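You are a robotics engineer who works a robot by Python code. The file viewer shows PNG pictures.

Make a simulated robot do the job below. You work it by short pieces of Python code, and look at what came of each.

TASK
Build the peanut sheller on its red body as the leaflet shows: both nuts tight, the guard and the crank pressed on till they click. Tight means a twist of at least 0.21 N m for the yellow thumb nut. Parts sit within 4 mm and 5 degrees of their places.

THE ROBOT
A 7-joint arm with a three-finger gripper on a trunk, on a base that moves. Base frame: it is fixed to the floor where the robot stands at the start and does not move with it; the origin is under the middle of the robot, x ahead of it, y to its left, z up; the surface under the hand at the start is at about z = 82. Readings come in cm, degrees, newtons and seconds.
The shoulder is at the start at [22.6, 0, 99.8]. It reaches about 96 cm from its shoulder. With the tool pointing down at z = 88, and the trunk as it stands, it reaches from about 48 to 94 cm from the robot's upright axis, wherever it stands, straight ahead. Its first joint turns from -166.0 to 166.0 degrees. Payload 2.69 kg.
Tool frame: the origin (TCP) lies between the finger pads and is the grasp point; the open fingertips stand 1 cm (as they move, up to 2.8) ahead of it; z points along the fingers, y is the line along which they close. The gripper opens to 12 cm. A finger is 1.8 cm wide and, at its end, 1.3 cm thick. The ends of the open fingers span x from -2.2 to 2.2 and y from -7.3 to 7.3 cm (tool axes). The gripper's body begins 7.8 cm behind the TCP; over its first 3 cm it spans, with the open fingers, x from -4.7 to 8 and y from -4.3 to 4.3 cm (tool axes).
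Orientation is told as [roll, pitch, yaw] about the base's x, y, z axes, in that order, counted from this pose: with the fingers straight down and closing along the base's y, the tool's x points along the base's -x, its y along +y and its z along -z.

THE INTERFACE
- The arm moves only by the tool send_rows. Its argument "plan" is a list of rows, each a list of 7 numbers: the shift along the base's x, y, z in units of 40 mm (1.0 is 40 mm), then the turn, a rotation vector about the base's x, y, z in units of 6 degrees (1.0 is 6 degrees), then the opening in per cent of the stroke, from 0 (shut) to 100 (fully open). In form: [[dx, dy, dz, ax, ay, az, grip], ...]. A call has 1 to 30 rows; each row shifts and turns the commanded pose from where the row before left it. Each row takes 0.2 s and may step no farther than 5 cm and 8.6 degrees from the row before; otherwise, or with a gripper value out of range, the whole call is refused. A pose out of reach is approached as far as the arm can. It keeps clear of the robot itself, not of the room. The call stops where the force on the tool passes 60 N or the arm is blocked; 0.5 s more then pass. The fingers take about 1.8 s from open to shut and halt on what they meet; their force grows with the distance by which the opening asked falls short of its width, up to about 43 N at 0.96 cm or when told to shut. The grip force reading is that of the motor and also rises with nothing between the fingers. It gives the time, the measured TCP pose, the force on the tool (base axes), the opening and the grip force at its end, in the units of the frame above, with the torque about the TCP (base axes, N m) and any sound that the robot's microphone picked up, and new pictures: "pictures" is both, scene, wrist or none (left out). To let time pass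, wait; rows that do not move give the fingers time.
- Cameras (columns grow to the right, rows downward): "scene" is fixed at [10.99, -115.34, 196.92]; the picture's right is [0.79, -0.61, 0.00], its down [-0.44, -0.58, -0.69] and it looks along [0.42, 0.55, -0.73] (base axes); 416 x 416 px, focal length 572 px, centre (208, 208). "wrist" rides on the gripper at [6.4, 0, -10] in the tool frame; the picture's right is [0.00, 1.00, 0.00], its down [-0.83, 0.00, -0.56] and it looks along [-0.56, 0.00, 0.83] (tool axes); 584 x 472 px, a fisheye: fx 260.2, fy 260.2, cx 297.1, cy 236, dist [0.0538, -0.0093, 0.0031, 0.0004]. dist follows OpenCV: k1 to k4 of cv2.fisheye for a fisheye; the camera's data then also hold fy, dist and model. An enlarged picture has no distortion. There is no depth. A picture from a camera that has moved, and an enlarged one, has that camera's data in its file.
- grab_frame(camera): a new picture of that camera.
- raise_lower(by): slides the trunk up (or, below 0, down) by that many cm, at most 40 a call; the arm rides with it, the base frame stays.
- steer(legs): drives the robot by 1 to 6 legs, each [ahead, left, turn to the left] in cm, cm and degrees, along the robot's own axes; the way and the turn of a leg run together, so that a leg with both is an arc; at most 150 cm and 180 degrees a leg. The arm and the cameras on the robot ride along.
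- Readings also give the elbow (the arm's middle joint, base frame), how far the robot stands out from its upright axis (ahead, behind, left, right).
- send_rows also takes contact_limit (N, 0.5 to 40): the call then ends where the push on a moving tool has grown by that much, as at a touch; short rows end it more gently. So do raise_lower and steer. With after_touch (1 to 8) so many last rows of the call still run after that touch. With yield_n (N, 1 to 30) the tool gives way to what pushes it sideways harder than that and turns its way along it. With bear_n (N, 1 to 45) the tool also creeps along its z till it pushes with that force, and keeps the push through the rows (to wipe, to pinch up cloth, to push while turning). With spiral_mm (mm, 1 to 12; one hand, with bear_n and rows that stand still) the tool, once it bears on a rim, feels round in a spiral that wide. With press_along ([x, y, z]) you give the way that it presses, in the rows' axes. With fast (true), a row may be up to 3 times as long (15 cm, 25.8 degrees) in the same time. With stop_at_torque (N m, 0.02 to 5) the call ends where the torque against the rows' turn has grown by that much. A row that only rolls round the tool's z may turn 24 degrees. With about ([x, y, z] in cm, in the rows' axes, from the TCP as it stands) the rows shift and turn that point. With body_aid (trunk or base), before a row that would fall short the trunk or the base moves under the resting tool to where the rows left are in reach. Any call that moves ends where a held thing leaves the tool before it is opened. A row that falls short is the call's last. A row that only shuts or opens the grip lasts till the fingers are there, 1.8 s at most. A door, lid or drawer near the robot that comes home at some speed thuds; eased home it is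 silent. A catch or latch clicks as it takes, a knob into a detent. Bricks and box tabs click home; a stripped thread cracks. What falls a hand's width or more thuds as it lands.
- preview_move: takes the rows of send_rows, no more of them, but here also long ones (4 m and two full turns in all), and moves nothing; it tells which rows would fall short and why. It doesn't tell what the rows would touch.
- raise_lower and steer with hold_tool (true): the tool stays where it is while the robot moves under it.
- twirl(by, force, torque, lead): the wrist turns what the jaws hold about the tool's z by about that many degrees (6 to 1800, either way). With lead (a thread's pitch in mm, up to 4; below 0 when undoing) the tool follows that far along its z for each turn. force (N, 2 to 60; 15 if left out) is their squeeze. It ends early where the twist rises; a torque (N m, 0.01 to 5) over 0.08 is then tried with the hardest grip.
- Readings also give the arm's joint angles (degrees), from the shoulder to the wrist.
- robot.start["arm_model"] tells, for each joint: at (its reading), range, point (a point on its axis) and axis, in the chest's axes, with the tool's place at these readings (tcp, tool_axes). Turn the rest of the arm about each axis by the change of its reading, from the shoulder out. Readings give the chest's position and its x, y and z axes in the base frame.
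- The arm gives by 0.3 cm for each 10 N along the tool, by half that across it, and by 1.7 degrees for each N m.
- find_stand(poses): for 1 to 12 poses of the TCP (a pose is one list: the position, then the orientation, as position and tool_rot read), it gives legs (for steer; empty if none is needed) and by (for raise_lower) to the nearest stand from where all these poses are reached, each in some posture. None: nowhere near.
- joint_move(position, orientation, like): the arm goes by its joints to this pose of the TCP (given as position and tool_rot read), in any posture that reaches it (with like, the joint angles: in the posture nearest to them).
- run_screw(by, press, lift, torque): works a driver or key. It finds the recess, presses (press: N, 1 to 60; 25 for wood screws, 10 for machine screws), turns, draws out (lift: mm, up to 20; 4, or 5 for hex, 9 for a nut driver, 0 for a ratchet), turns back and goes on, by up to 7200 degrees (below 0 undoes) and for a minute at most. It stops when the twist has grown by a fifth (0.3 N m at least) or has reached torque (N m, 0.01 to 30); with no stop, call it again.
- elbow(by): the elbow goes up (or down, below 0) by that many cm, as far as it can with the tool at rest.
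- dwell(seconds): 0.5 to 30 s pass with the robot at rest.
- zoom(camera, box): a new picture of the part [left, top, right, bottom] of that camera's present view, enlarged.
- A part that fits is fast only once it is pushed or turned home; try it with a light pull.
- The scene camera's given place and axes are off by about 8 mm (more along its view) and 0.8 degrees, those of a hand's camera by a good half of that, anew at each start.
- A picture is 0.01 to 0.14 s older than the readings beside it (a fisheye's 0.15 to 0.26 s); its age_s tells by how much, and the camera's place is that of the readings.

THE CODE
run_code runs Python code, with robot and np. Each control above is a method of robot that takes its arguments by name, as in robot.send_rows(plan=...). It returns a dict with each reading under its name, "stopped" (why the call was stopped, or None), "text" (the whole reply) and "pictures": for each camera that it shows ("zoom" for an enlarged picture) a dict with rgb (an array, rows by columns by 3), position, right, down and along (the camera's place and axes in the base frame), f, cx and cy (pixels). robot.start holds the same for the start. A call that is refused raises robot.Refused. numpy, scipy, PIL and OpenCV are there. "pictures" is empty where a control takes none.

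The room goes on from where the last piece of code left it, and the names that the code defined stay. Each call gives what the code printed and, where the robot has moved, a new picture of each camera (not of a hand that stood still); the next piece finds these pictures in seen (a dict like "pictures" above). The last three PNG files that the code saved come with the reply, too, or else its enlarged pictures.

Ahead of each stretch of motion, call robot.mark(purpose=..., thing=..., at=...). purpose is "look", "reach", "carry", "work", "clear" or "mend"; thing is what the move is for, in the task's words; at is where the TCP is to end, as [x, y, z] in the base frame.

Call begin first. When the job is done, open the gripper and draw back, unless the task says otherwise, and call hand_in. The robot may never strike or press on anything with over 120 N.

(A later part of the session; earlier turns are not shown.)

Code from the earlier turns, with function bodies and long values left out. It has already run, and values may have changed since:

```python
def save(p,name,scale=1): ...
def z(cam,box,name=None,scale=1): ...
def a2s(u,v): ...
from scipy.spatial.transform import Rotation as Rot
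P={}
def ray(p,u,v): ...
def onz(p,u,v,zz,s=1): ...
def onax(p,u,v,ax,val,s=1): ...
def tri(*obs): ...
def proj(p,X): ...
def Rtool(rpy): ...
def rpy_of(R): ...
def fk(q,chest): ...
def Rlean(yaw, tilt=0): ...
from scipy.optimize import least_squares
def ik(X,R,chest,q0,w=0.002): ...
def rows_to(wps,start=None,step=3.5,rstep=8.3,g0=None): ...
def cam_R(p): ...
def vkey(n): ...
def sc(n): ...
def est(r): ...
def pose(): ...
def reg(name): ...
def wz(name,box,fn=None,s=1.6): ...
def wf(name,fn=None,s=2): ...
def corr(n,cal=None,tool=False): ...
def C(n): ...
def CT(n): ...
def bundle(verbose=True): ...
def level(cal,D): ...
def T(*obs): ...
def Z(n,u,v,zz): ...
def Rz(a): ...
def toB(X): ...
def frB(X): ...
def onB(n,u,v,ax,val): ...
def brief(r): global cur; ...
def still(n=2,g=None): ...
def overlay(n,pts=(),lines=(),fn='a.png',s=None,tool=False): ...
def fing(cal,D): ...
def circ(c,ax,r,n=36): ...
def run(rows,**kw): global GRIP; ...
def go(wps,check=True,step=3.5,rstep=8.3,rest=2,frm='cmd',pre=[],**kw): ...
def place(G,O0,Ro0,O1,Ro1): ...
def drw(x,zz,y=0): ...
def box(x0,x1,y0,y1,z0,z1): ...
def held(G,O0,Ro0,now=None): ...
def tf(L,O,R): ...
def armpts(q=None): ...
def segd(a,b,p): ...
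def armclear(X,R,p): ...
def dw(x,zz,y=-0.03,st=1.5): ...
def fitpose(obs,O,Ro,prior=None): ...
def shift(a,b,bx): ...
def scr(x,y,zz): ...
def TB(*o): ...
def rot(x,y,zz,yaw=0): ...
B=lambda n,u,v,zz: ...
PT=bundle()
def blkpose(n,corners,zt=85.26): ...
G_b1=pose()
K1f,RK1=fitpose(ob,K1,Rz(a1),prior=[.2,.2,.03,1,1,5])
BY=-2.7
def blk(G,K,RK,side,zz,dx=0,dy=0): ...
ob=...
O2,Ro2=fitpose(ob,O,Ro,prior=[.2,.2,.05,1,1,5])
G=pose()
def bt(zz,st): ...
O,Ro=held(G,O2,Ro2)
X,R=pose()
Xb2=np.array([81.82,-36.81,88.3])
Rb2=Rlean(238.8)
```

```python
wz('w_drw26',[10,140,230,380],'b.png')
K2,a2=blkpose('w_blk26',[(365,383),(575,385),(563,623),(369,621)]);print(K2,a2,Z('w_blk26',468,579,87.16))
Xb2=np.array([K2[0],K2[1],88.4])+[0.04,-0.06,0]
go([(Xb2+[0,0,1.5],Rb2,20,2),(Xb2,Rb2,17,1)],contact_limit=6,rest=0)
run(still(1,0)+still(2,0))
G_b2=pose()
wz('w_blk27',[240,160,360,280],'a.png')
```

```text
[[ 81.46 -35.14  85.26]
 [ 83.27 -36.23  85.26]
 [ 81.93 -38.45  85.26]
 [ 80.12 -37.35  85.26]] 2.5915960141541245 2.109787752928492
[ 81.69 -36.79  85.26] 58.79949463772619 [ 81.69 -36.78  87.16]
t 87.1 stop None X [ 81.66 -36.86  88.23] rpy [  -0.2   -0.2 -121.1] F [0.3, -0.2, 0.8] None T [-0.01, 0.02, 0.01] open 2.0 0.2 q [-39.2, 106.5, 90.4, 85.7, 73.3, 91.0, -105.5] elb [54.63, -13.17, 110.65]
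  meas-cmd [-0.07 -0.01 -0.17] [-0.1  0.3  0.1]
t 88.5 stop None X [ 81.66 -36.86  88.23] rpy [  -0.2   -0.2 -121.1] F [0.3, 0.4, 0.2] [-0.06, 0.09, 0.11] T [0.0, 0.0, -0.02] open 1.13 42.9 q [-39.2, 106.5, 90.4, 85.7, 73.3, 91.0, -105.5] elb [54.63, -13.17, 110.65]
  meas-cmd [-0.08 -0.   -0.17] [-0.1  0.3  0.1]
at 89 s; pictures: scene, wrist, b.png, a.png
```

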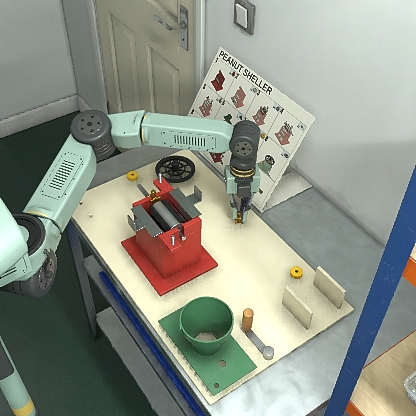

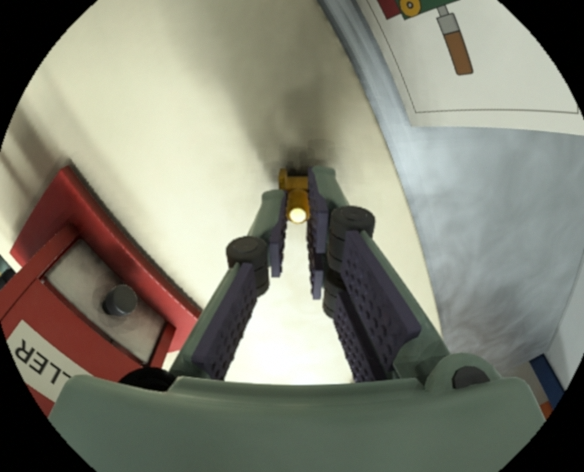

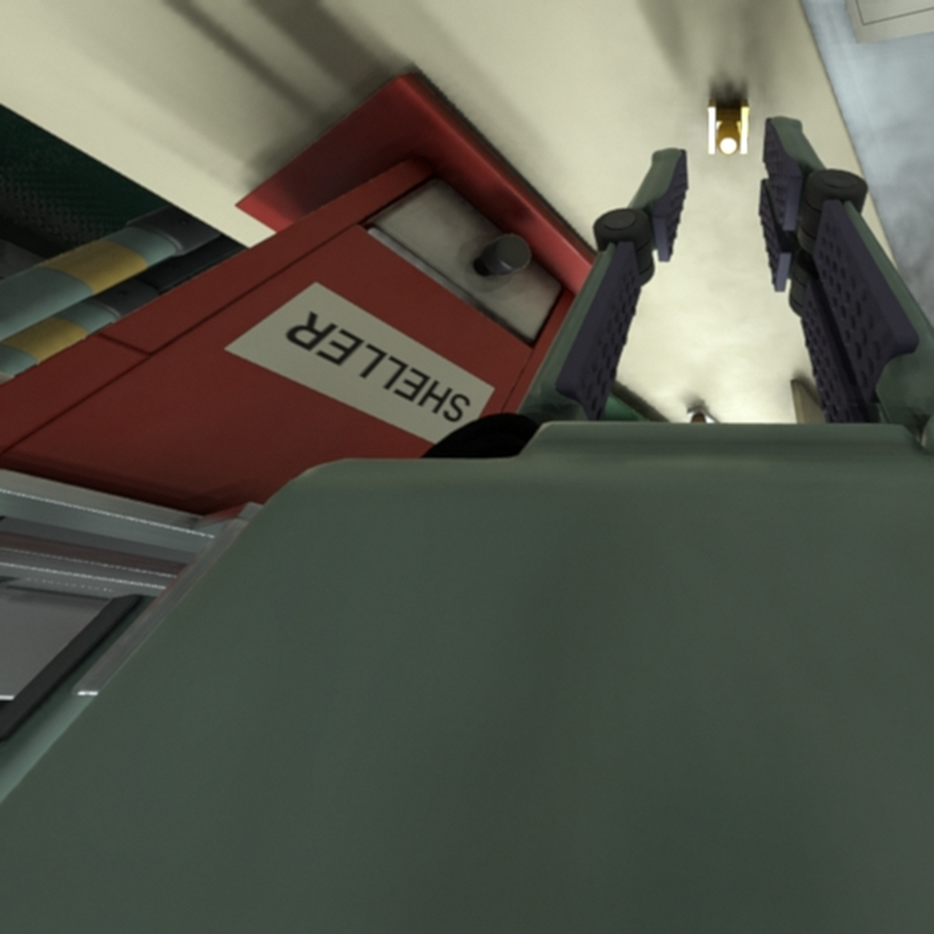

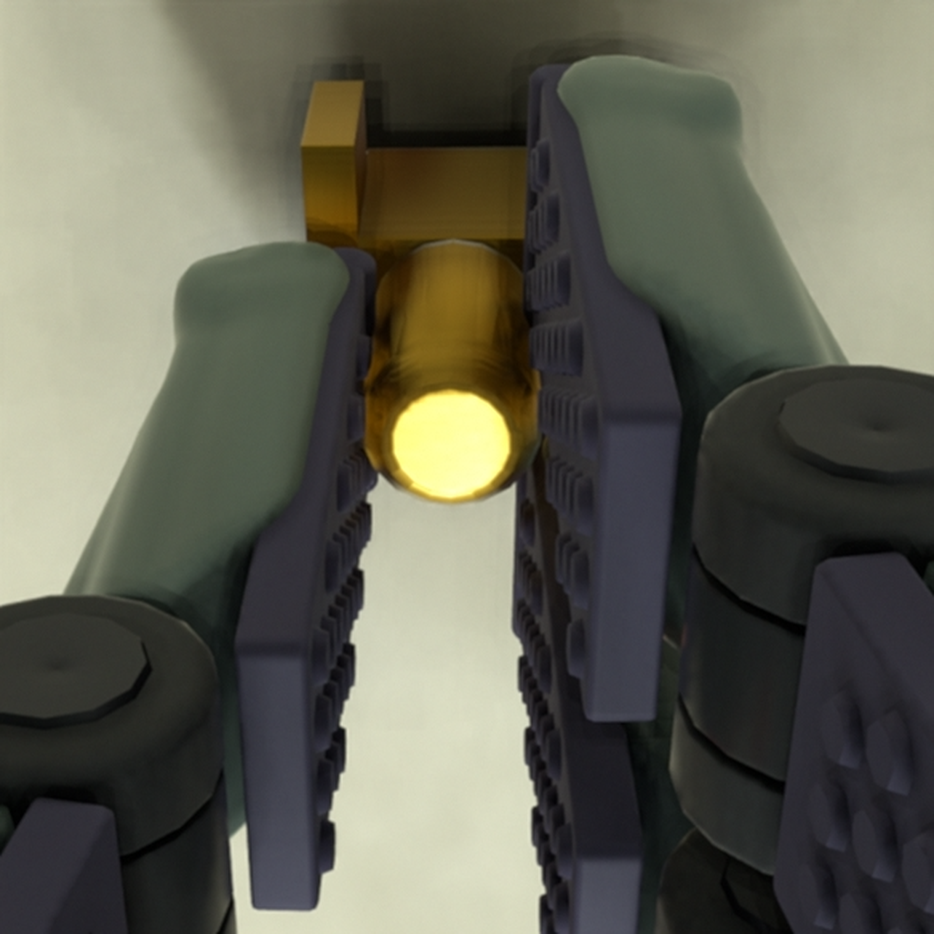

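```python
ob=[('w_blk27',451,443,[0,0,1.9]),('w_blk27',302,147,[1.29,1.04,0]),('w_blk27',357,147,[1.29,.71,0]),('w_blk27',315,82,[1.29,1.04,-1.3]),('w_blk27',364,82,[1.29,.71,-1.3])]
K2f,RK2=fitpose(ob,K2,Rz(a2),prior=[.2,.2,.03,.3,.3,.5])
print(G_b2[1].T@(K2f-G_b2[0]))
robot.mark(purpose='carry',thing='bearing block',at=list(map(float,blk(G_b2,K2f,RK2,-1,99.8)[0])))
X=G_b2[0]
Xe,Re=blk(G_b2,K2f,RK2,-1,102.5,0,-0.03)
go([(X+[0,0,2],None,0,1),(X+[-1,-1,11],Rlean(228),0),([74,-40.5,107],Rlean(205),0),([64,-41.8,107.8],Rlean(183),0),(Xe+[0,0,1.3],Re,0,2),(Xe,Re,0,0.7)],rest=3)
wz('w_blk28',[220,110,380,270],'a.png')
P['s_28']=z('scene',[155,195,215,255],'c.png',2.2)
```

```text
fit [ 0.03  0.04 -0.01 -0.13 -0.06  0.08] rms 1.15
[0.13 0.01 2.98]
t 92.6 stop None X [ 59.63 -41.6  105.35] rpy [ -0.5  -0.3 177.3] F [-0.8, 0.0, -1.1] [-0.08, -0.26, -0.88] T [0.04, -0.02, 0.01] open 1.13 42.8 q [-49.3, 113.8, 57.7, 113.0, 53.9, 107.6, -73.5] elb [48.87, -9.66, 116.62]
  meas-cmd [ 0.08  0.1  -0.13] [ 0.2  0.1 -0. ]
at 93 s; pictures: scene, wrist, a.png, c.png
```

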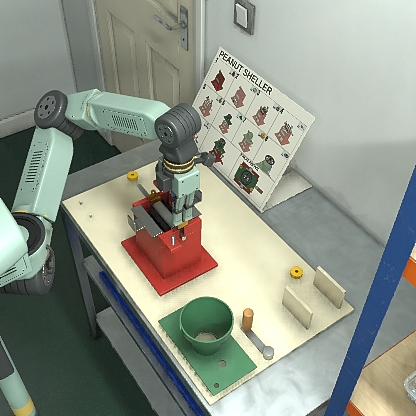

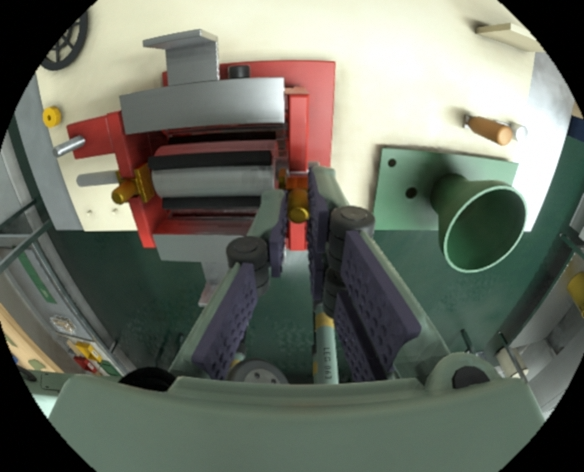

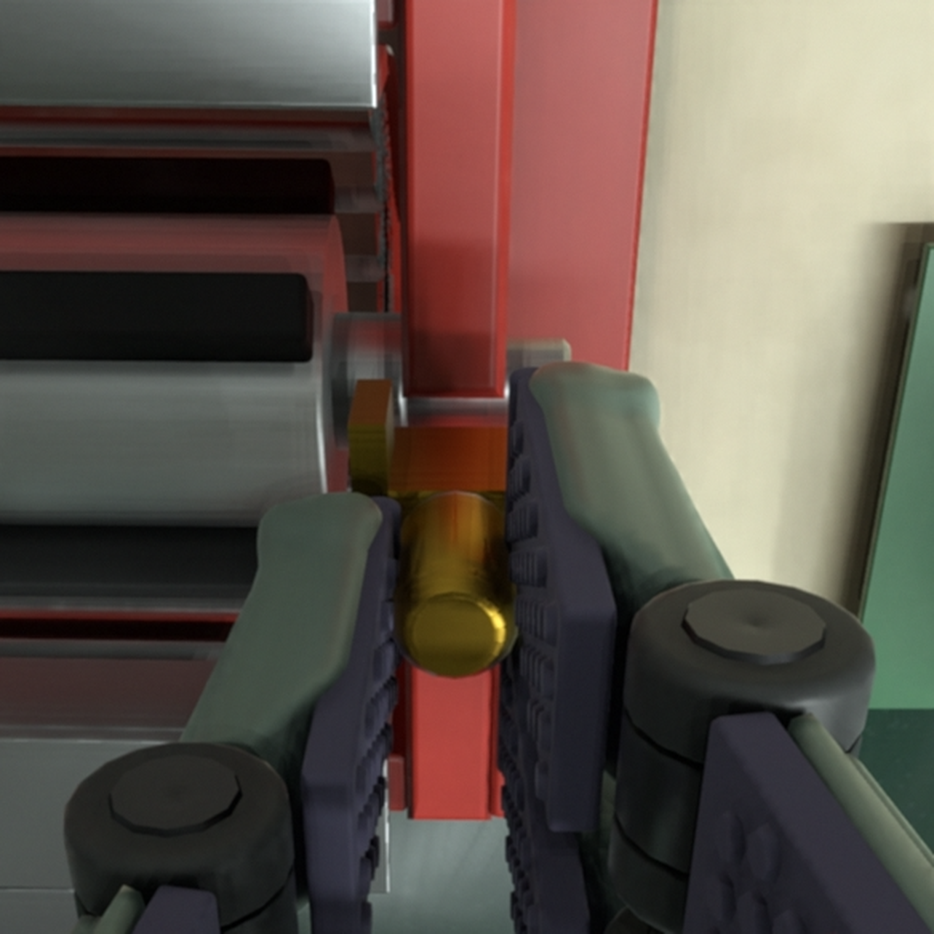

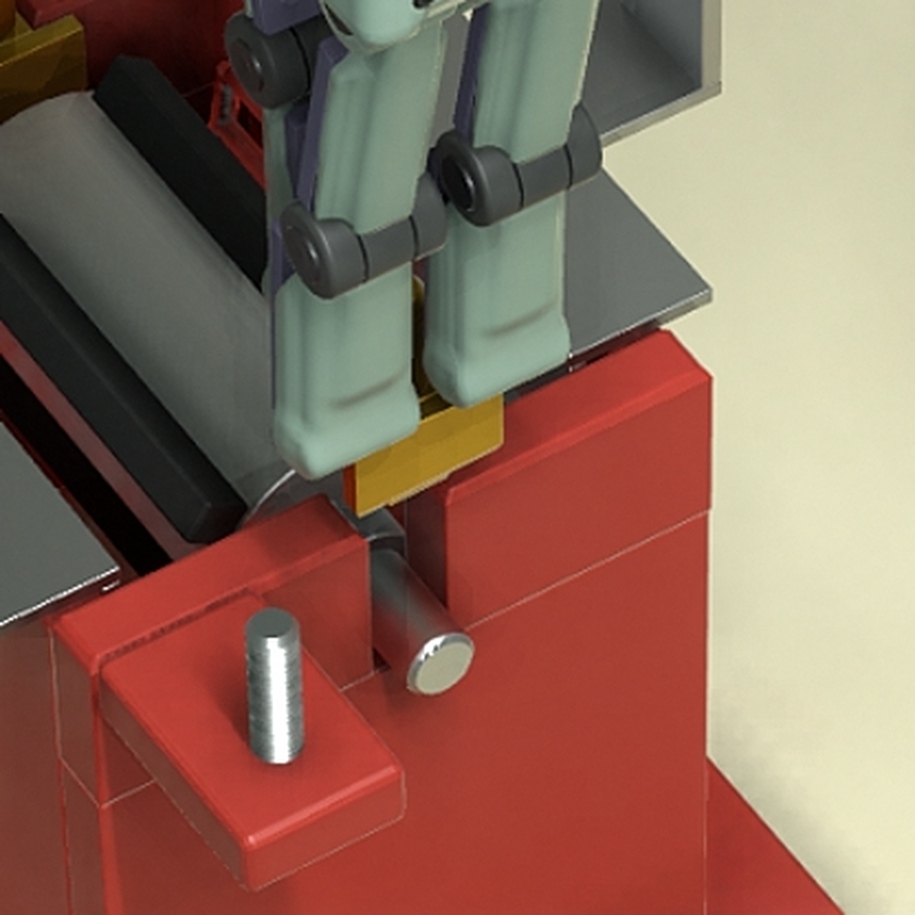

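```python
print('wall',B('w_blk28',406,397,99.7),B('w_blk28',506,397,99.7),B('w_blk28',407,5,99.7),B('w_blk28',517,5,99.7),B('w_blk28',410,819,99.7),B('w_blk28',492,819,99.7))
O,Ro=held(G_b2,K2f,RK2);print(toB(O),Rot.from_matrix(Rz(-BY)@Ro).as_rotvec(degrees=True))
ob=[('w_blk28',454,634,[0,0,1.9]),('w_blk28',349,425,[1.29,1.04,0]),('w_blk28',387,425,[1.29,.71,0]),('w_blk28',357,380,[1.29,1.04,-1.3]),('w_blk28',391,380,[1.29,.71,-1.3]),('s_28',358,518,[-1.29,-1.04,-1.3]),('s_28',504,445,[1.29,-1.04,-1.3])]
O2,Ro2=fitpose(ob,O,Ro,prior=[.2,.2,.05,.5,.5,2]);print(toB(O2),Rot.from_matrix(Rz(-BY)@Ro2).as_rotvec(degrees=True))
print('scene slot',onB('s_28',370,545,1,-6.75),onB('s_28',447,505,1,-6.75))
wz('w_lid28',[365,135,535,280],'a.png')
```

```text
wall [ 0.69 -5.45 99.7 ] [ 0.7  -6.62 99.7 ] [ 4.75 -5.5  99.7 ] [ 4.76 -6.61 99.7 ] [-5.49 -5.45 99.7 ] [-5.47 -6.61 99.7 ]
[  0.07  -6.06 102.37] [ 0.21  0.12 -0.04]
fit [ 0.01 -0.03 -0.05 -0.42 -0.23  1.66] rms 0.93
[  0.08  -6.09 102.32] [-0.21 -0.13  1.61]
scene slot [-0.71 -6.75 99.71] [ 0.65 -6.75 99.78]
at 93 s; pictures: a.png
```

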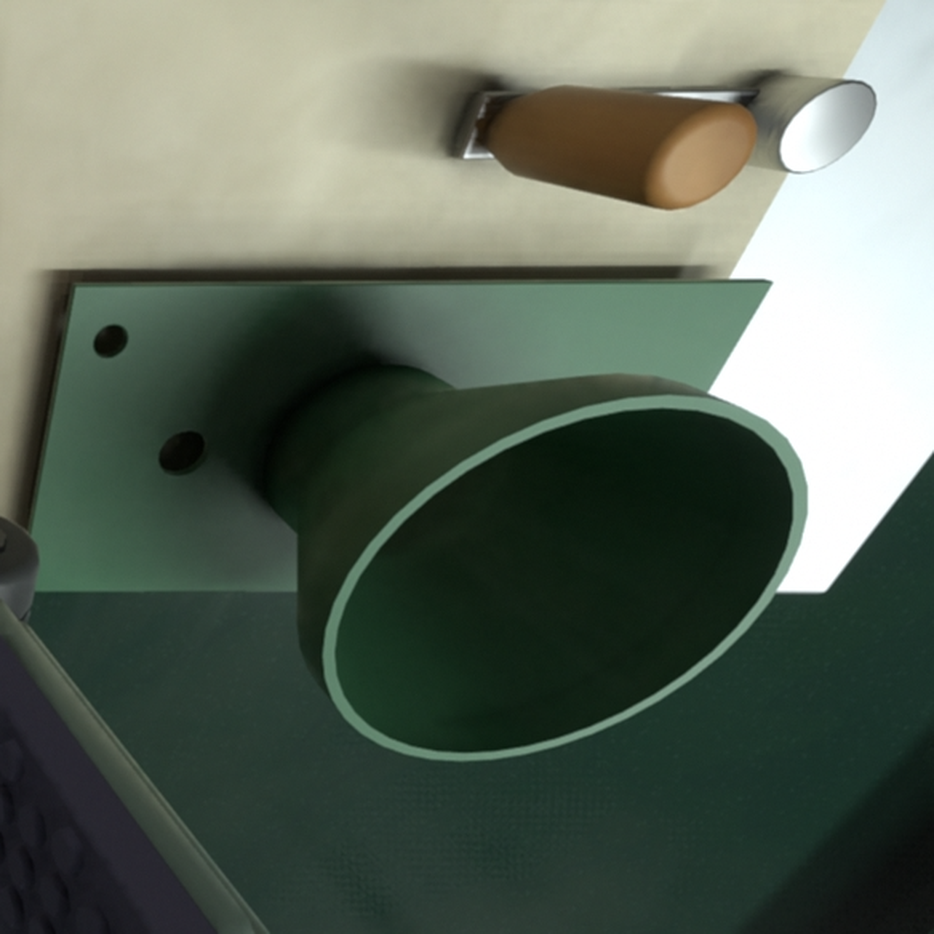

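```python
G=pose();Ro2=Rz(-0.8)@Ro2
def bt(zz,st): return (*blk(G,O2,Ro2,-1,zz,0.0,0.1),0,st)
r=go([bt(102.0,0.3),bt(100.8,0.3),bt(99.4,0.3)],frm='meas',contact_limit=4)
O,Ro=held(G,O2,Ro2);print(toB(O),Rot.from_matrix(Rz(-BY)@Ro).as_rotvec(degrees=True))
P['s_29']=z('scene',[155,195,215,255],'c.png',2.2)
# hopper rim fit
def fitcirc(obs,c0,r0):
    def f(x):
        return [np.linalg.norm(Z(n,u_,v_,x[2])[:2]-x[:2])-x[3] for n,u_,v_ in obs]
    s=least_squares(f,[*c0,r0]);return s.x,np.abs(s.fun).max()
rim=[('w_lid28',323,660),('w_lid28',470,760),('w_lid28',807,495),('w_lid28',670,395),('w_lid1',178,450),('w_lid1',397,246),('w_lid1',460,718),('w_lid1',663,520),('w_lid11',179,780),('w_lid11',310,862),('w_lid11',673,605),('w_lid11',545,518),('s_lid',181,290),('s_lid',577,285),('s_lid',378,121),('s_lid',380,460)]
print(fitcirc(rim,[51.9,-62.3,94],5.3))
LC=(PT['lidhP']+PT['lidhM'])/2;v=PT['lidhP']-PT['lidhM'];print(LC,np.linalg.norm(v),np.degrees(np.arctan2(v[1],v[0])));v=PT['studP']-PT['studM'];print(np.linalg.norm(v),np.degrees(np.arctan2(v[1],v[0])))
```

```text
t 95.3 stop stopped in row 11: the force on the tool changed by as much as was asked; the commanded pose now lies on the row's line, as far along as the tool got X [ 59.4  -41.59 103.07] rpy [ -0.5  -0.2 176.8] F [0.4, -0.8, 0.9] None T [0.03, -0.03, 0.0] open 1.13 43.3 q [-50.0, 112.1, 59.3, 116.2, 55.5, 105.5, -73.8] elb [48.98, -9.18, 115.11]
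  > stopped in row 11: the force on the tool changed by as much as was asked; the commanded pose now lies on the row's line, as far along as the tool got
  meas-cmd [-0.07  0.08  0.51] [-0.  -0.   0.3]
[ -0.15  -6.09 100.04] [-0.25 -0.15  0.31]
(array([ 51.91, -62.28,  94.75,   5.69]), np.float64(0.06761057093911216))
[ 51.92 -62.29  85.19] 20.600936797329567 65.37372894198677
20.581667145620784 64.54074729966568
at 95 s; pictures: scene, wrist, c.png
```

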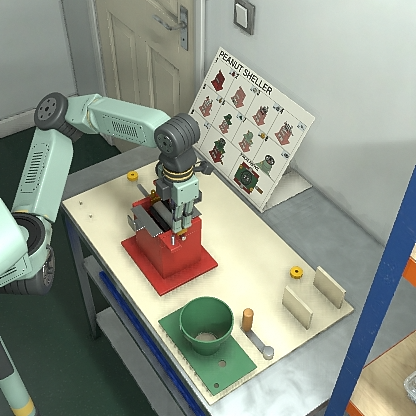

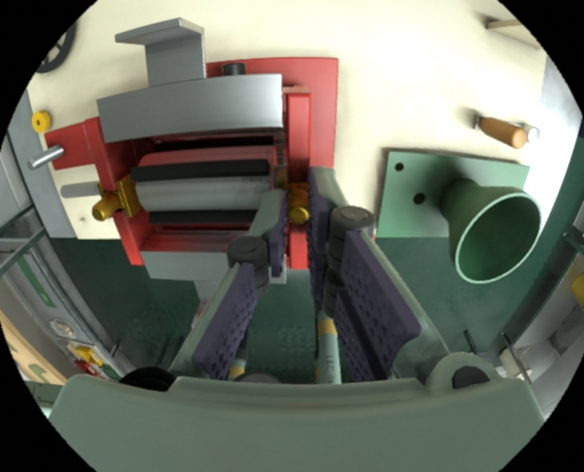

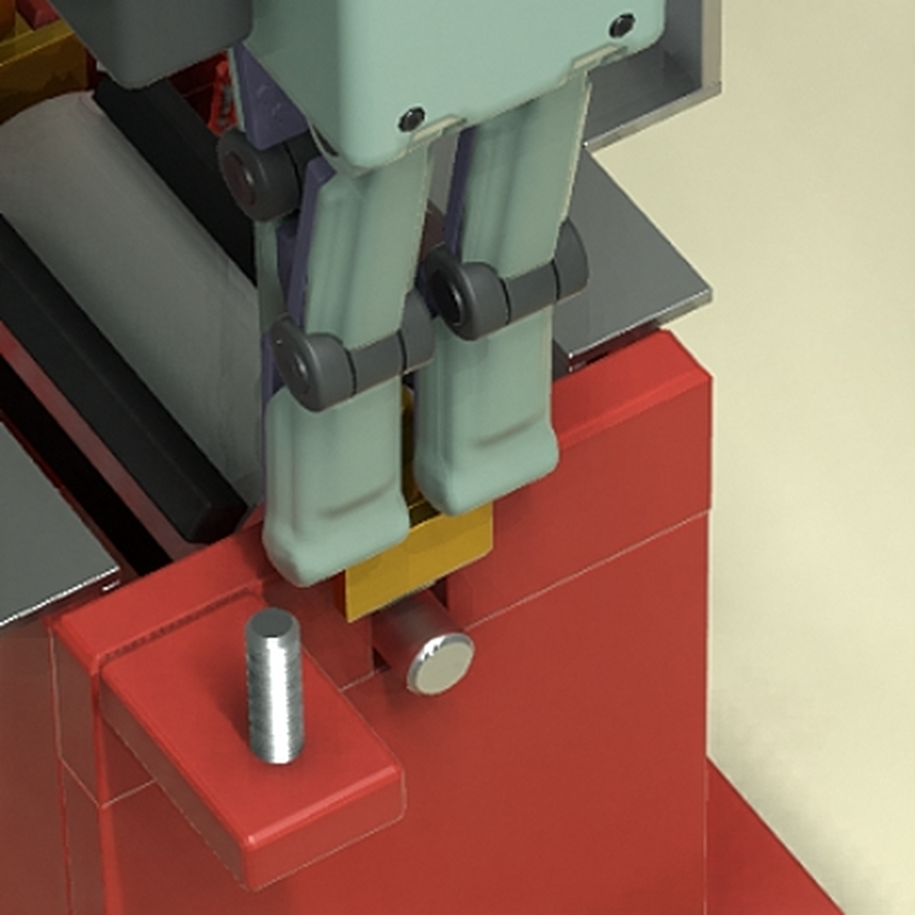

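```python
X,R=pose()
robot.mark(purpose='clear',thing='bearing block',at=list(map(float,X+[0,0,4])))
run(rows_to([(X+[0.08,0,0],R,19)],start=(X,R))+still(1,19))
Xl=np.array([51.92,-62.29,93.5]);Rl=Rlean(178.1)
robot.mark(purpose='reach',thing='lid with hopper',at=list(map(float,Xl)))
go([(X+[0,0,3.5],None,22,1.5),([57,-48,107],Rl,55,2.5),([53,-59,104],Rl,95,2.5),(Xl+[0,0,5],Rl,100,2)],rest=3)
wf('w30')
wz('w_lid30',[140,60,450,330],'a.png')
P['s_30']=z('scene',[155,195,215,255],'c.png',2.2)
wz('w_body30',[20,90,190,300],'b.png')
```

```text
t 96.0 stop None X [ 59.53 -41.6  103.01] rpy [ -0.5  -0.2 176.8] F [-0.2, 0.1, 0.6] None T [0.0, 0.01, 0.0] open 2.32 0.0 q [-49.9, 112.1, 59.4, 116.0, 55.6, 105.5, -73.7] elb [48.98, -9.18, 115.11]
  meas-cmd [ 0.05 -0.   -0.06] [-0. -0.  0.]
t 99.7 stop None X [ 51.98 -62.36  98.52] rpy [ -0.   -0.1 178. ] F [0.3, -0.9, -0.2] [-0.3, -0.41, 0.08] T [0.02, -0.01, 0.0] open 11.82 0.1 q [-14.7, 114.4, 70.6, 112.6, 59.8, 96.9, -102.1] elb [57.45, -27.13, 115.84]
  meas-cmd [ 0.06 -0.07  0.02] [ 0.   0.1 -0.1]
at 100 s; pictures: scene, wrist, a.png, c.png, b.png
```

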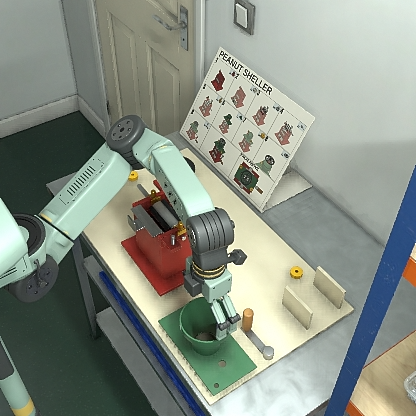

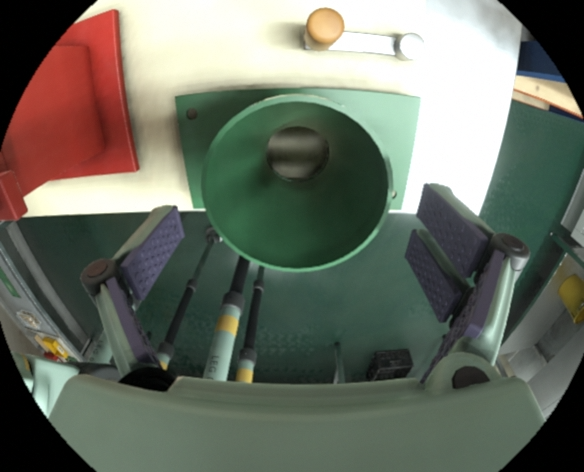

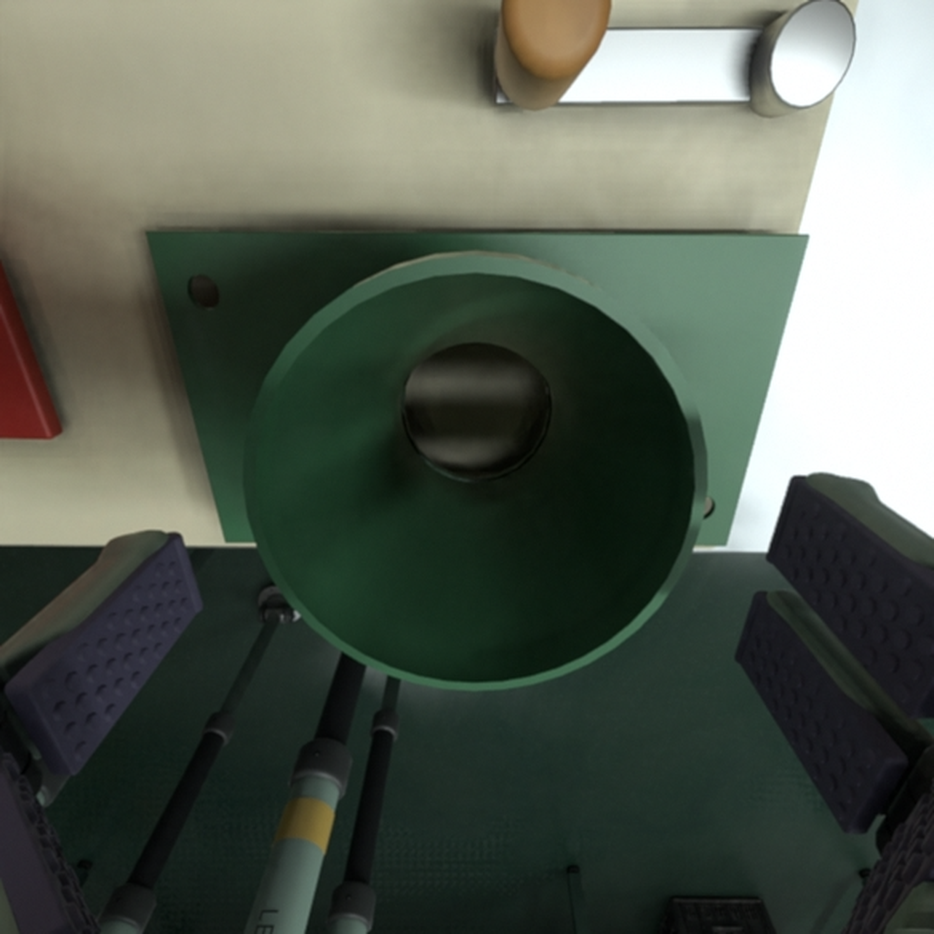

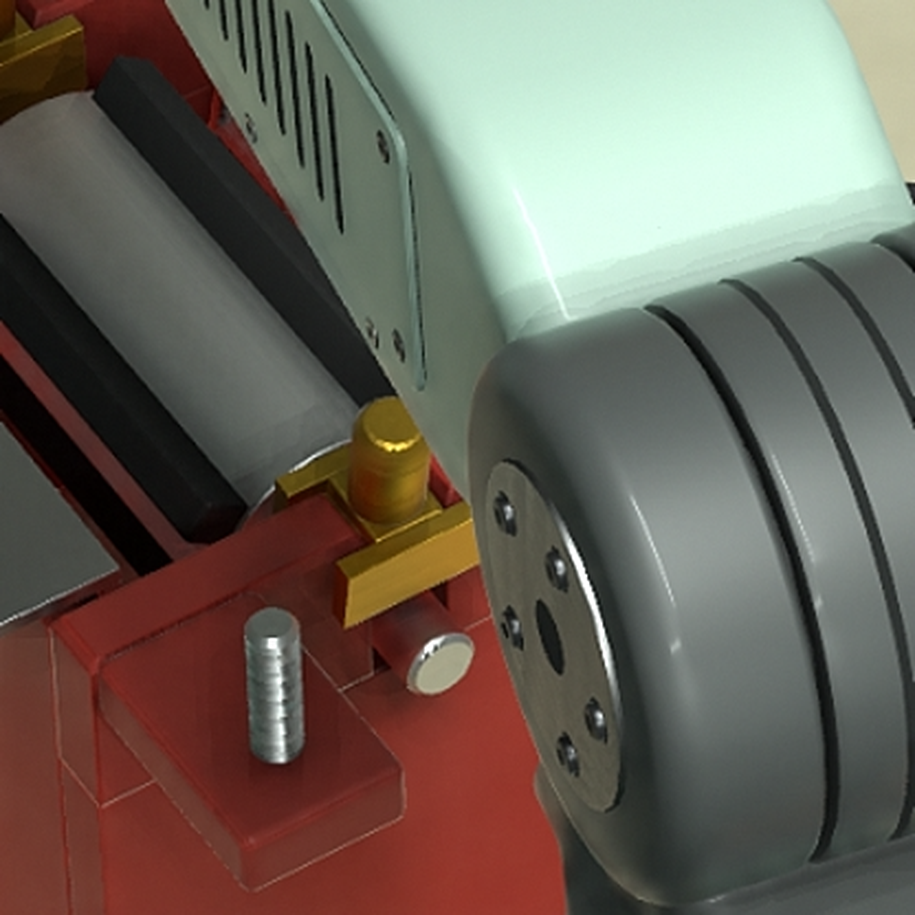

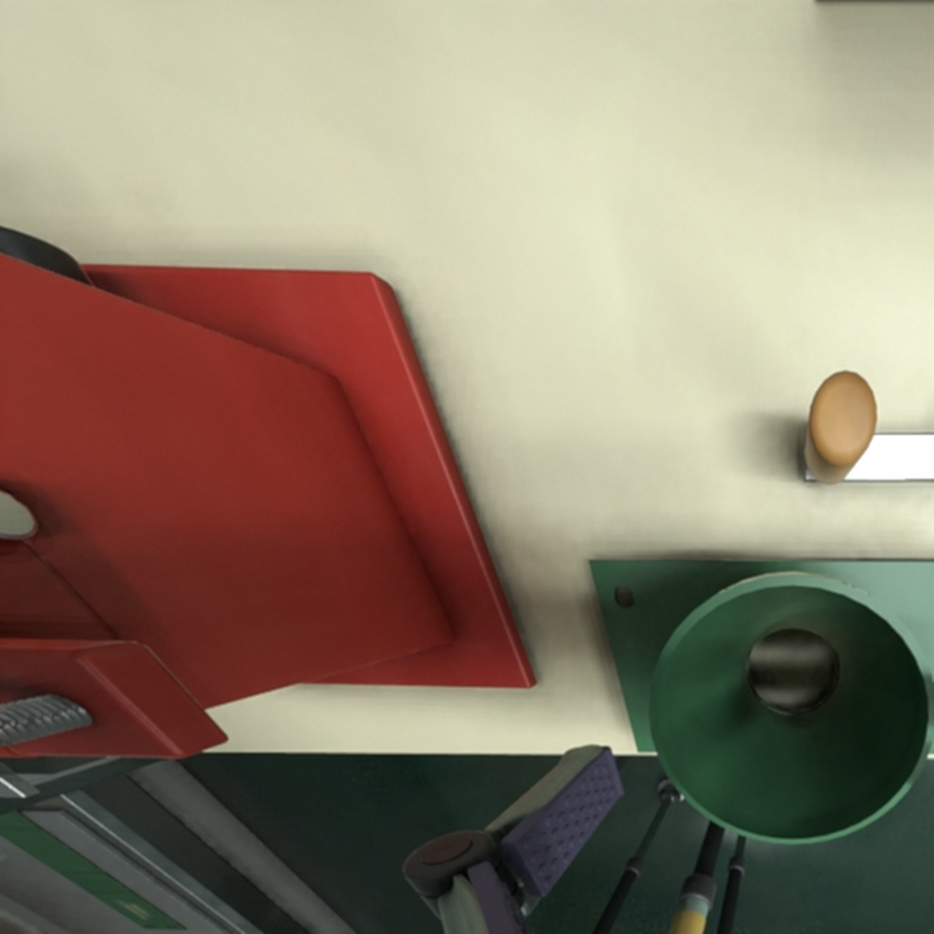

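```python
print('pins',onB('s_30',391,421,1,-6.12),onB('s_26',279,393,1,6.1),'plate corners',onB('s_30',345,627,1,-7.16),onB('s_26',250,607,1,5.06),'studs',onB('s_30',272,626,1,-9.5),onB('s_26',381,132,1,9.5))
rim30=[('w_lid30',243,470),('w_lid30',708,470),('w_lid30',475,691),('w_lid30',475,253),('w_lid30',300,617),('w_lid30',655,614)]
for o in rim30: X_=Z(*o,94.75);print(X_,np.linalg.norm(X_[:2]-[51.91,-62.28]))
print(Z('w_lid30',204,292,85.15),PT['lidhP'],Z('w_lid30',146,232,85.13),PT['lid++'],Z('w_lid30',808,235,85.13),PT['lid+-'],Z('w_lid30',224,542,85.13),Z('w_lid30',727,545,85.13))
wz('w_crank30',[290,0,440,80],'a.png')
```

```text
pins [  0.09  -6.12 101.4 ] [  0.05   6.1  101.57] plate corners [-1.44 -7.16 98.7 ] [-1.28  5.06 98.41] studs [ -4.02  -9.5  102.55] [  3.97   9.5  102.55]
[ 53.23 -56.77  94.75] 5.670021804224885
[ 52.94 -67.92  94.75] 5.733481728354473
[ 46.04 -62.15  94.75] 5.872968043520283
[ 57.57 -62.46  94.75] 5.660892286424081
[ 48.91 -57.32  94.75] 5.797587012444348
[ 48.77 -67.24  94.75] 5.871147031059453
[ 56.13 -52.95  85.15] [ 56.22 -52.93  85.22] [ 57.93 -51.51  85.13] [ 58.02 -51.51  85.13] [ 57.26 -73.46  85.13] [ 57.36 -73.43  85.14] [ 46.4  -51.08  85.13] [ 45.69 -73.19  85.13]
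at 100 s; pictures: a.png
```

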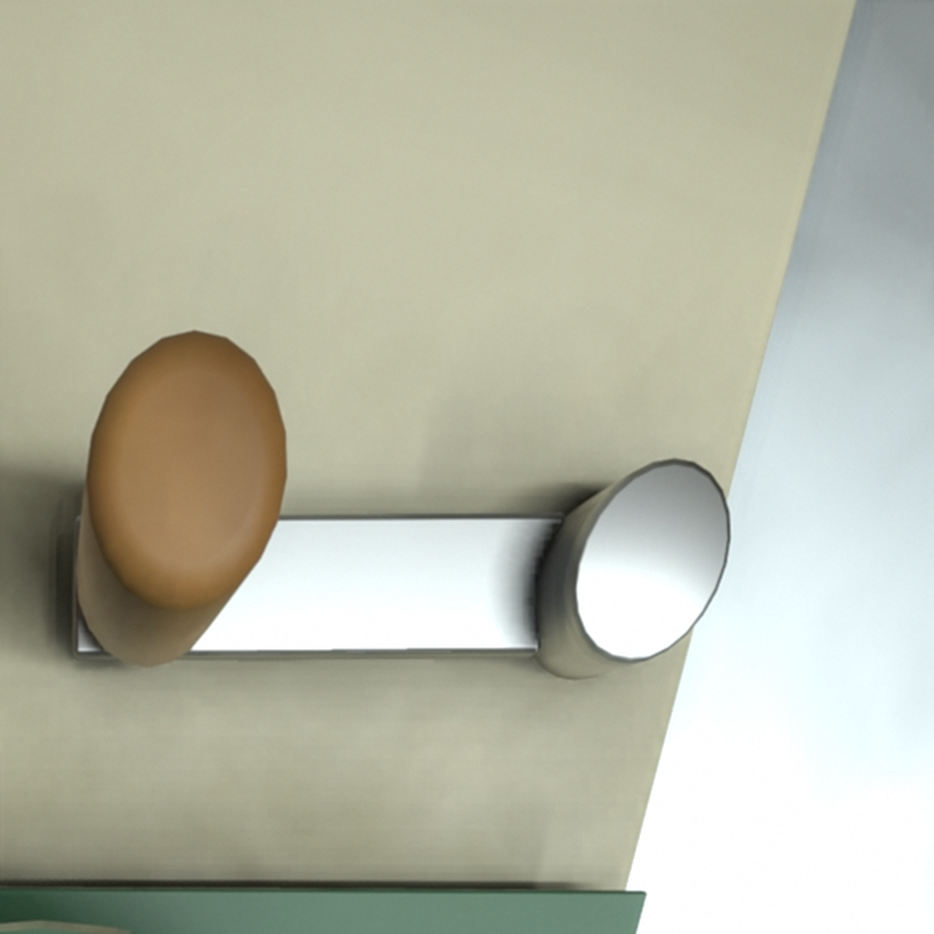

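```python
BLK=box(-1.29,1.29,.71,1.04,-1.3,0)+box(-1.29,1.29,-1.04,-.71,-1.3,0)+[circ([0,0,1.9],[0,0,1],.42),circ([0,0,0],[0,0,1],.6)]
WALL=[np.array([[-5.45,y,99.75],[5.45,y,99.75]]) for y in(-6.72,-5.52,5.52,6.72)]
overlay('s_30',[],tf(BLK,frB([-0.03,-6.12,99.75]),Rz(BY))+tf(WALL,frB([0,0,0]),Rz(BY)),'a.png')
overlay('s_26',[],tf(BLK,frB([0,6.12,99.75]),Rz(BY))+tf(WALL,frB([0,0,0]),Rz(BY)),'b.png')
```

```text
at 100 s; pictures: a.png, b.png
```

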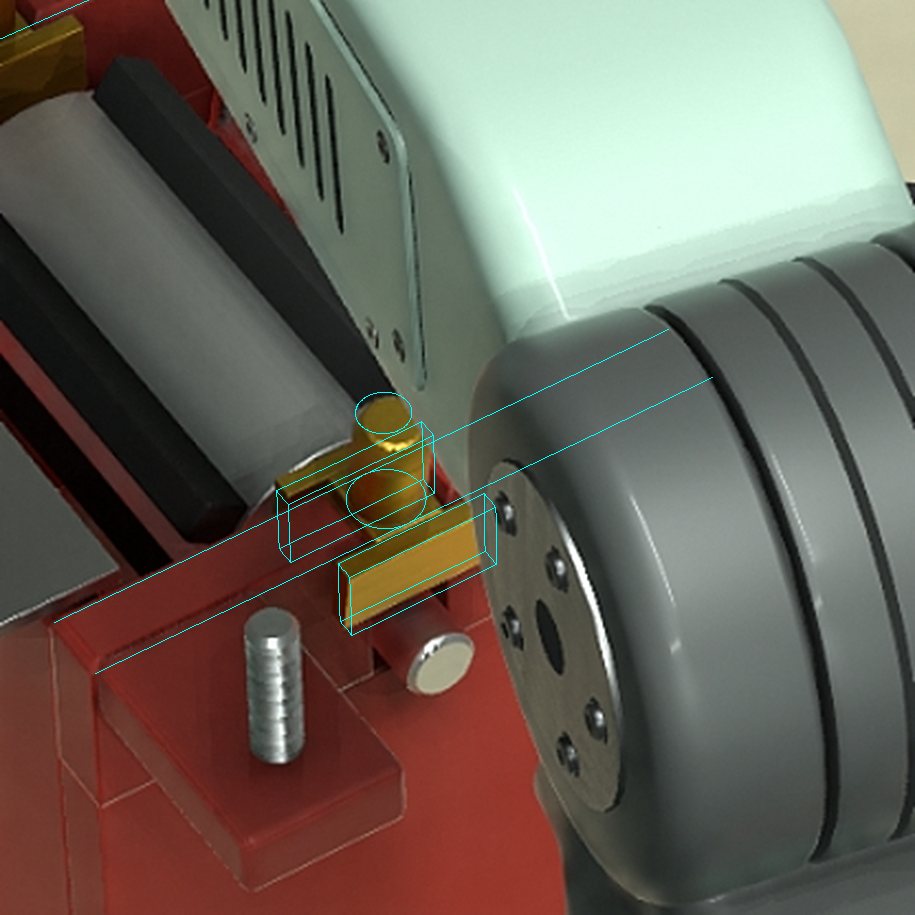

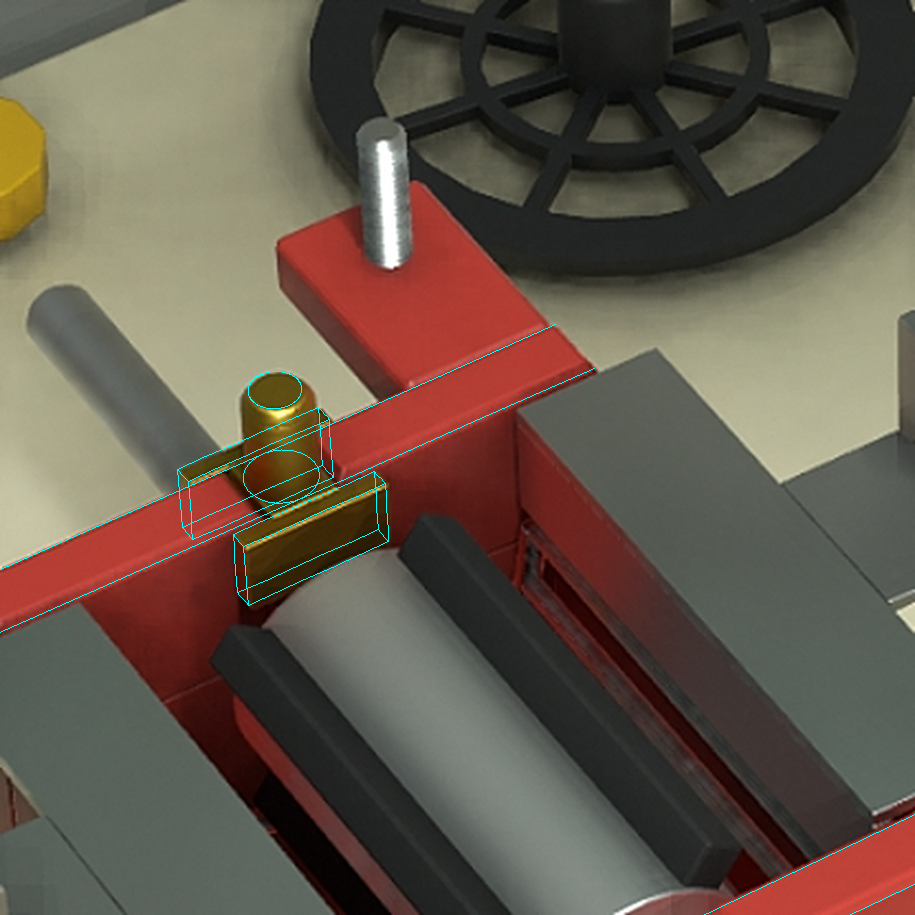

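```python
print('collar-',B('w_blk28',402,316,97.2),'drum face',B('w_blk28',347,300,97.2),'rib end',B('w_blk28',310,318,99.5),'shaft end',B('w_blk28',570,345,97.2))
print('wall+ view: rib end',B('w_blk24',614,322,99.5),'drum',B('w_blk24',575,300,97.2))
ob=[('s_30',391,421,[0,0,1.9]),('s_30',345,627,[-1.29,-1.04,-1.3]),('s_30',347,577,[-1.29,-1.04,0]),('s_30',336,560,[-1.29,-.71,0]),('s_30',274,481,[-1.29,1.04,0]),('s_30',286,497,[-1.29,.71,0])]
O4,Ro4=fitpose(ob,frB([0,-6.12,99.75]),Rz(BY),prior=[.1,.1,.3,10,5,3]);print(toB(O4),Rot.from_matrix(Rz(-BY)@Ro4).as_rotvec(degrees=True))
P['s_31']=z('scene',[168,220,198,245],'a.png',2.2)
wz('w_b31',[0,120,70,250],'b.png')
```

```text
collar- [ 0.88 -5.31 97.2 ] drum face [ 1.08 -4.59 97.2 ] rib end [ 1.54 -4.35 99.5 ] shaft end [ 0.52 -7.53 97.2 ]
wall+ view: rib end [ 1.47  4.26 99.5 ] drum [ 1.06  4.46 97.2 ]
fit [-0.03  0.05  0.08  7.7  -0.72  0.11] rms 0.55
[-0.03 -6.07 99.83] [ 7.73 -0.36  0.11]
at 100 s; pictures: a.png, b.png
```

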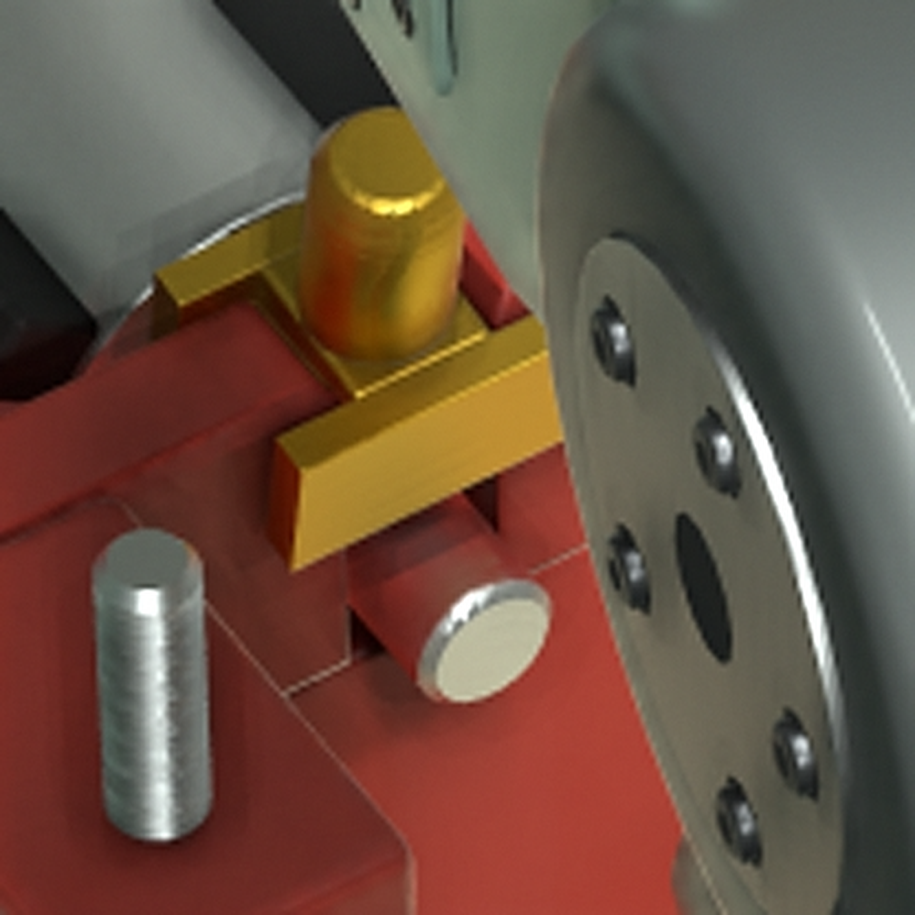

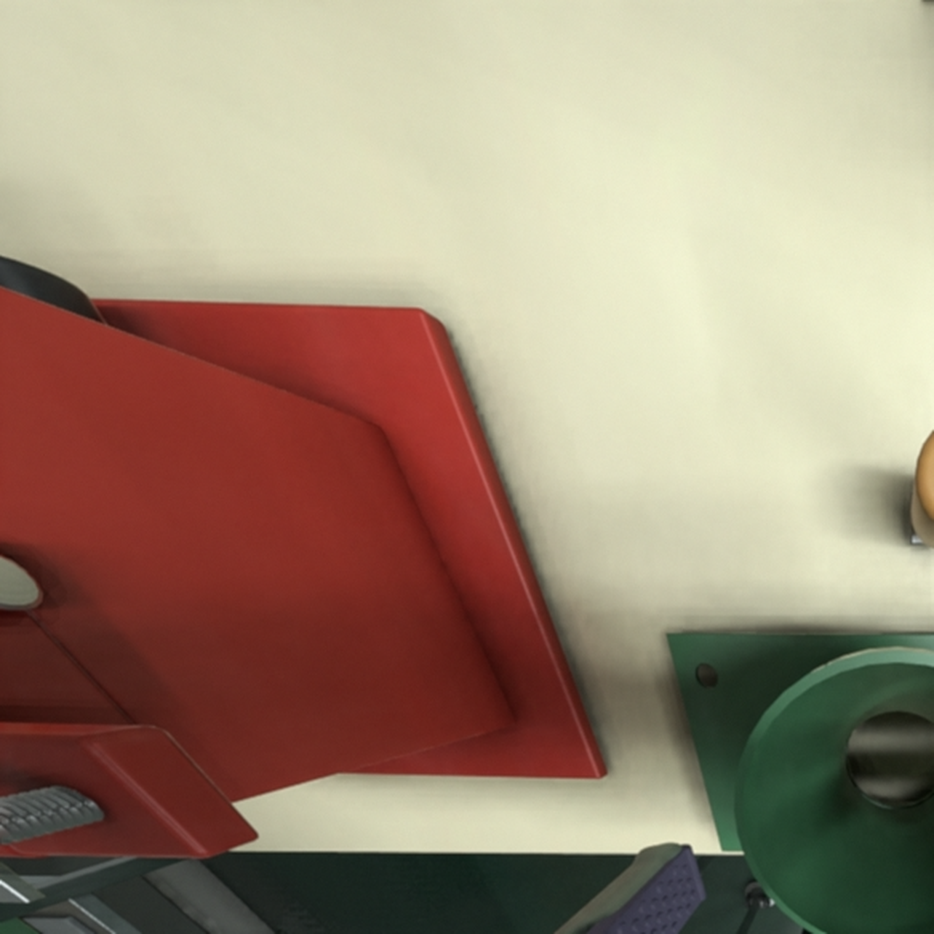

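```python
Rm=Rlean(177.3)
Xm=frB([0.0,-6.2,102.95])
robot.mark(purpose='mend',thing='bearing block',at=list(map(float,Xm)))
go([([53,-58,104],Rm,75,2.8),([57.5,-47,107.3],Rm,35,2.8),(Xm+[0,0,3],Rm,24,2),(Xm,Rm,21,1)],rest=3)
wz('w_blk32',[220,110,380,270],'a.png')
print('wall',B('w_blk32',400,5,99.7),B('w_blk32',525,5,99.7))
```

```text
t 103.2 stop None X [ 59.8  -41.71 102.96] rpy [ -0.   -0.4 177. ] F [-0.1, 0.7, 0.7] [0.44, -0.31, 0.02] T [-0.02, 0.01, 0.0] open 2.53 0.0 q [-47.9, 109.1, 58.2, 115.4, 57.2, 108.2, -75.5] elb [50.41, -9.08, 113.49]
  meas-cmd [0.13 0.02 0.01] [ 0.1  0.4 -0.3]
wall [ 5.16 -5.69 99.7 ] [ 5.16 -6.75 99.7 ]
at 103 s; pictures: scene, wrist, a.png
```

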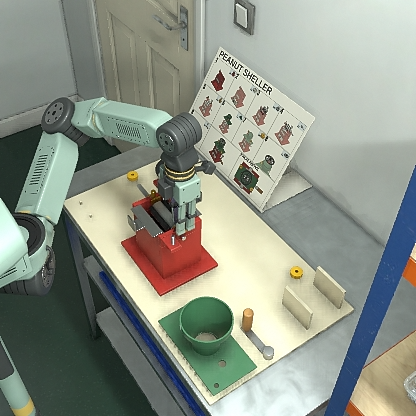

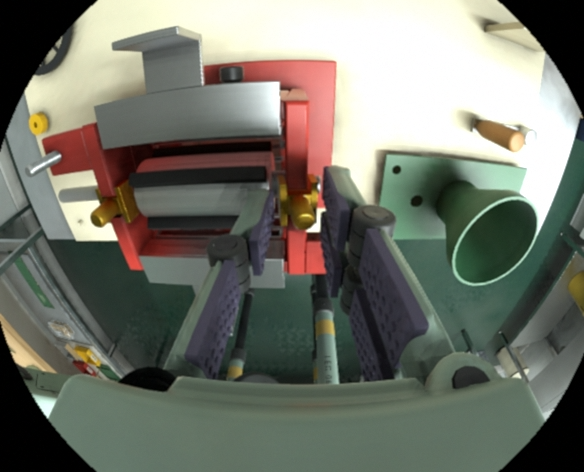

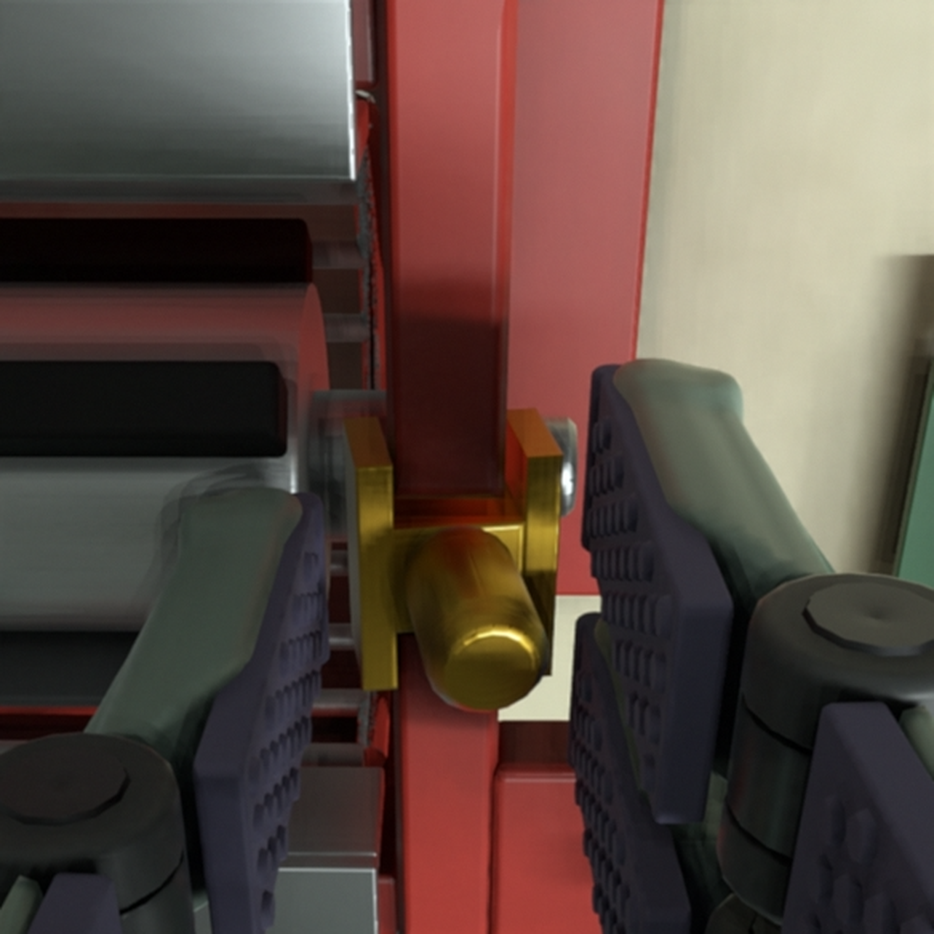

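```python
w=[B('w_blk32',387,5,99.7),B('w_blk32',520,5,99.7),B('w_blk32',388,480,99.7),B('w_blk32',506,480,99.7)];print(w)
X,R=pose();print('tcp',toB(X),'pin top',B('w_blk32',492,668,101.7))
yc=(w[2][1]+w[3][1])/2
pin_now=toB(X+R@[0,0.04,2.5]);print(yc,pin_now)
dv=Rz(BY)@np.array([-0.03-pin_now[0],(yc-0.10)-pin_now[1],0.12]);print(dv)
run(rows_to([(X+dv,R,14)],start=(X,R))+still(1,3)+still(2,3))
wz('w_blk33',[220,110,380,270],'a.png')
```

```text
[array([ 5.16, -5.58, 99.7 ]), array([ 5.16, -6.71, 99.7 ]), array([ 0.84, -5.49, 99.7 ]), array([ 0.85, -6.7 , 99.7 ])]
tcp [  0.13  -6.18 102.96] pin top [ -0.2   -6.54 101.7 ]
-6.096503422109433 [  0.11  -6.21 100.46]
[-0.14  0.02  0.12]
t 104.5 stop None X [ 59.61 -41.66 103.14] rpy [ -0.4  -0.2 177.1] F [-0.5, 4.2, 1.1] [0.24, 2.96, 0.25] T [0.14, 0.0, -0.01] open 0.99 24.5 q [-47.9, 109.5, 58.0, 115.6, 57.0, 108.3, -75.8] elb [50.2, -9.65, 114.01]
  meas-cmd [0.09 0.04 0.07] [ 0.5  0.2 -0.2]
at 105 s; pictures: scene, wrist, a.png
```

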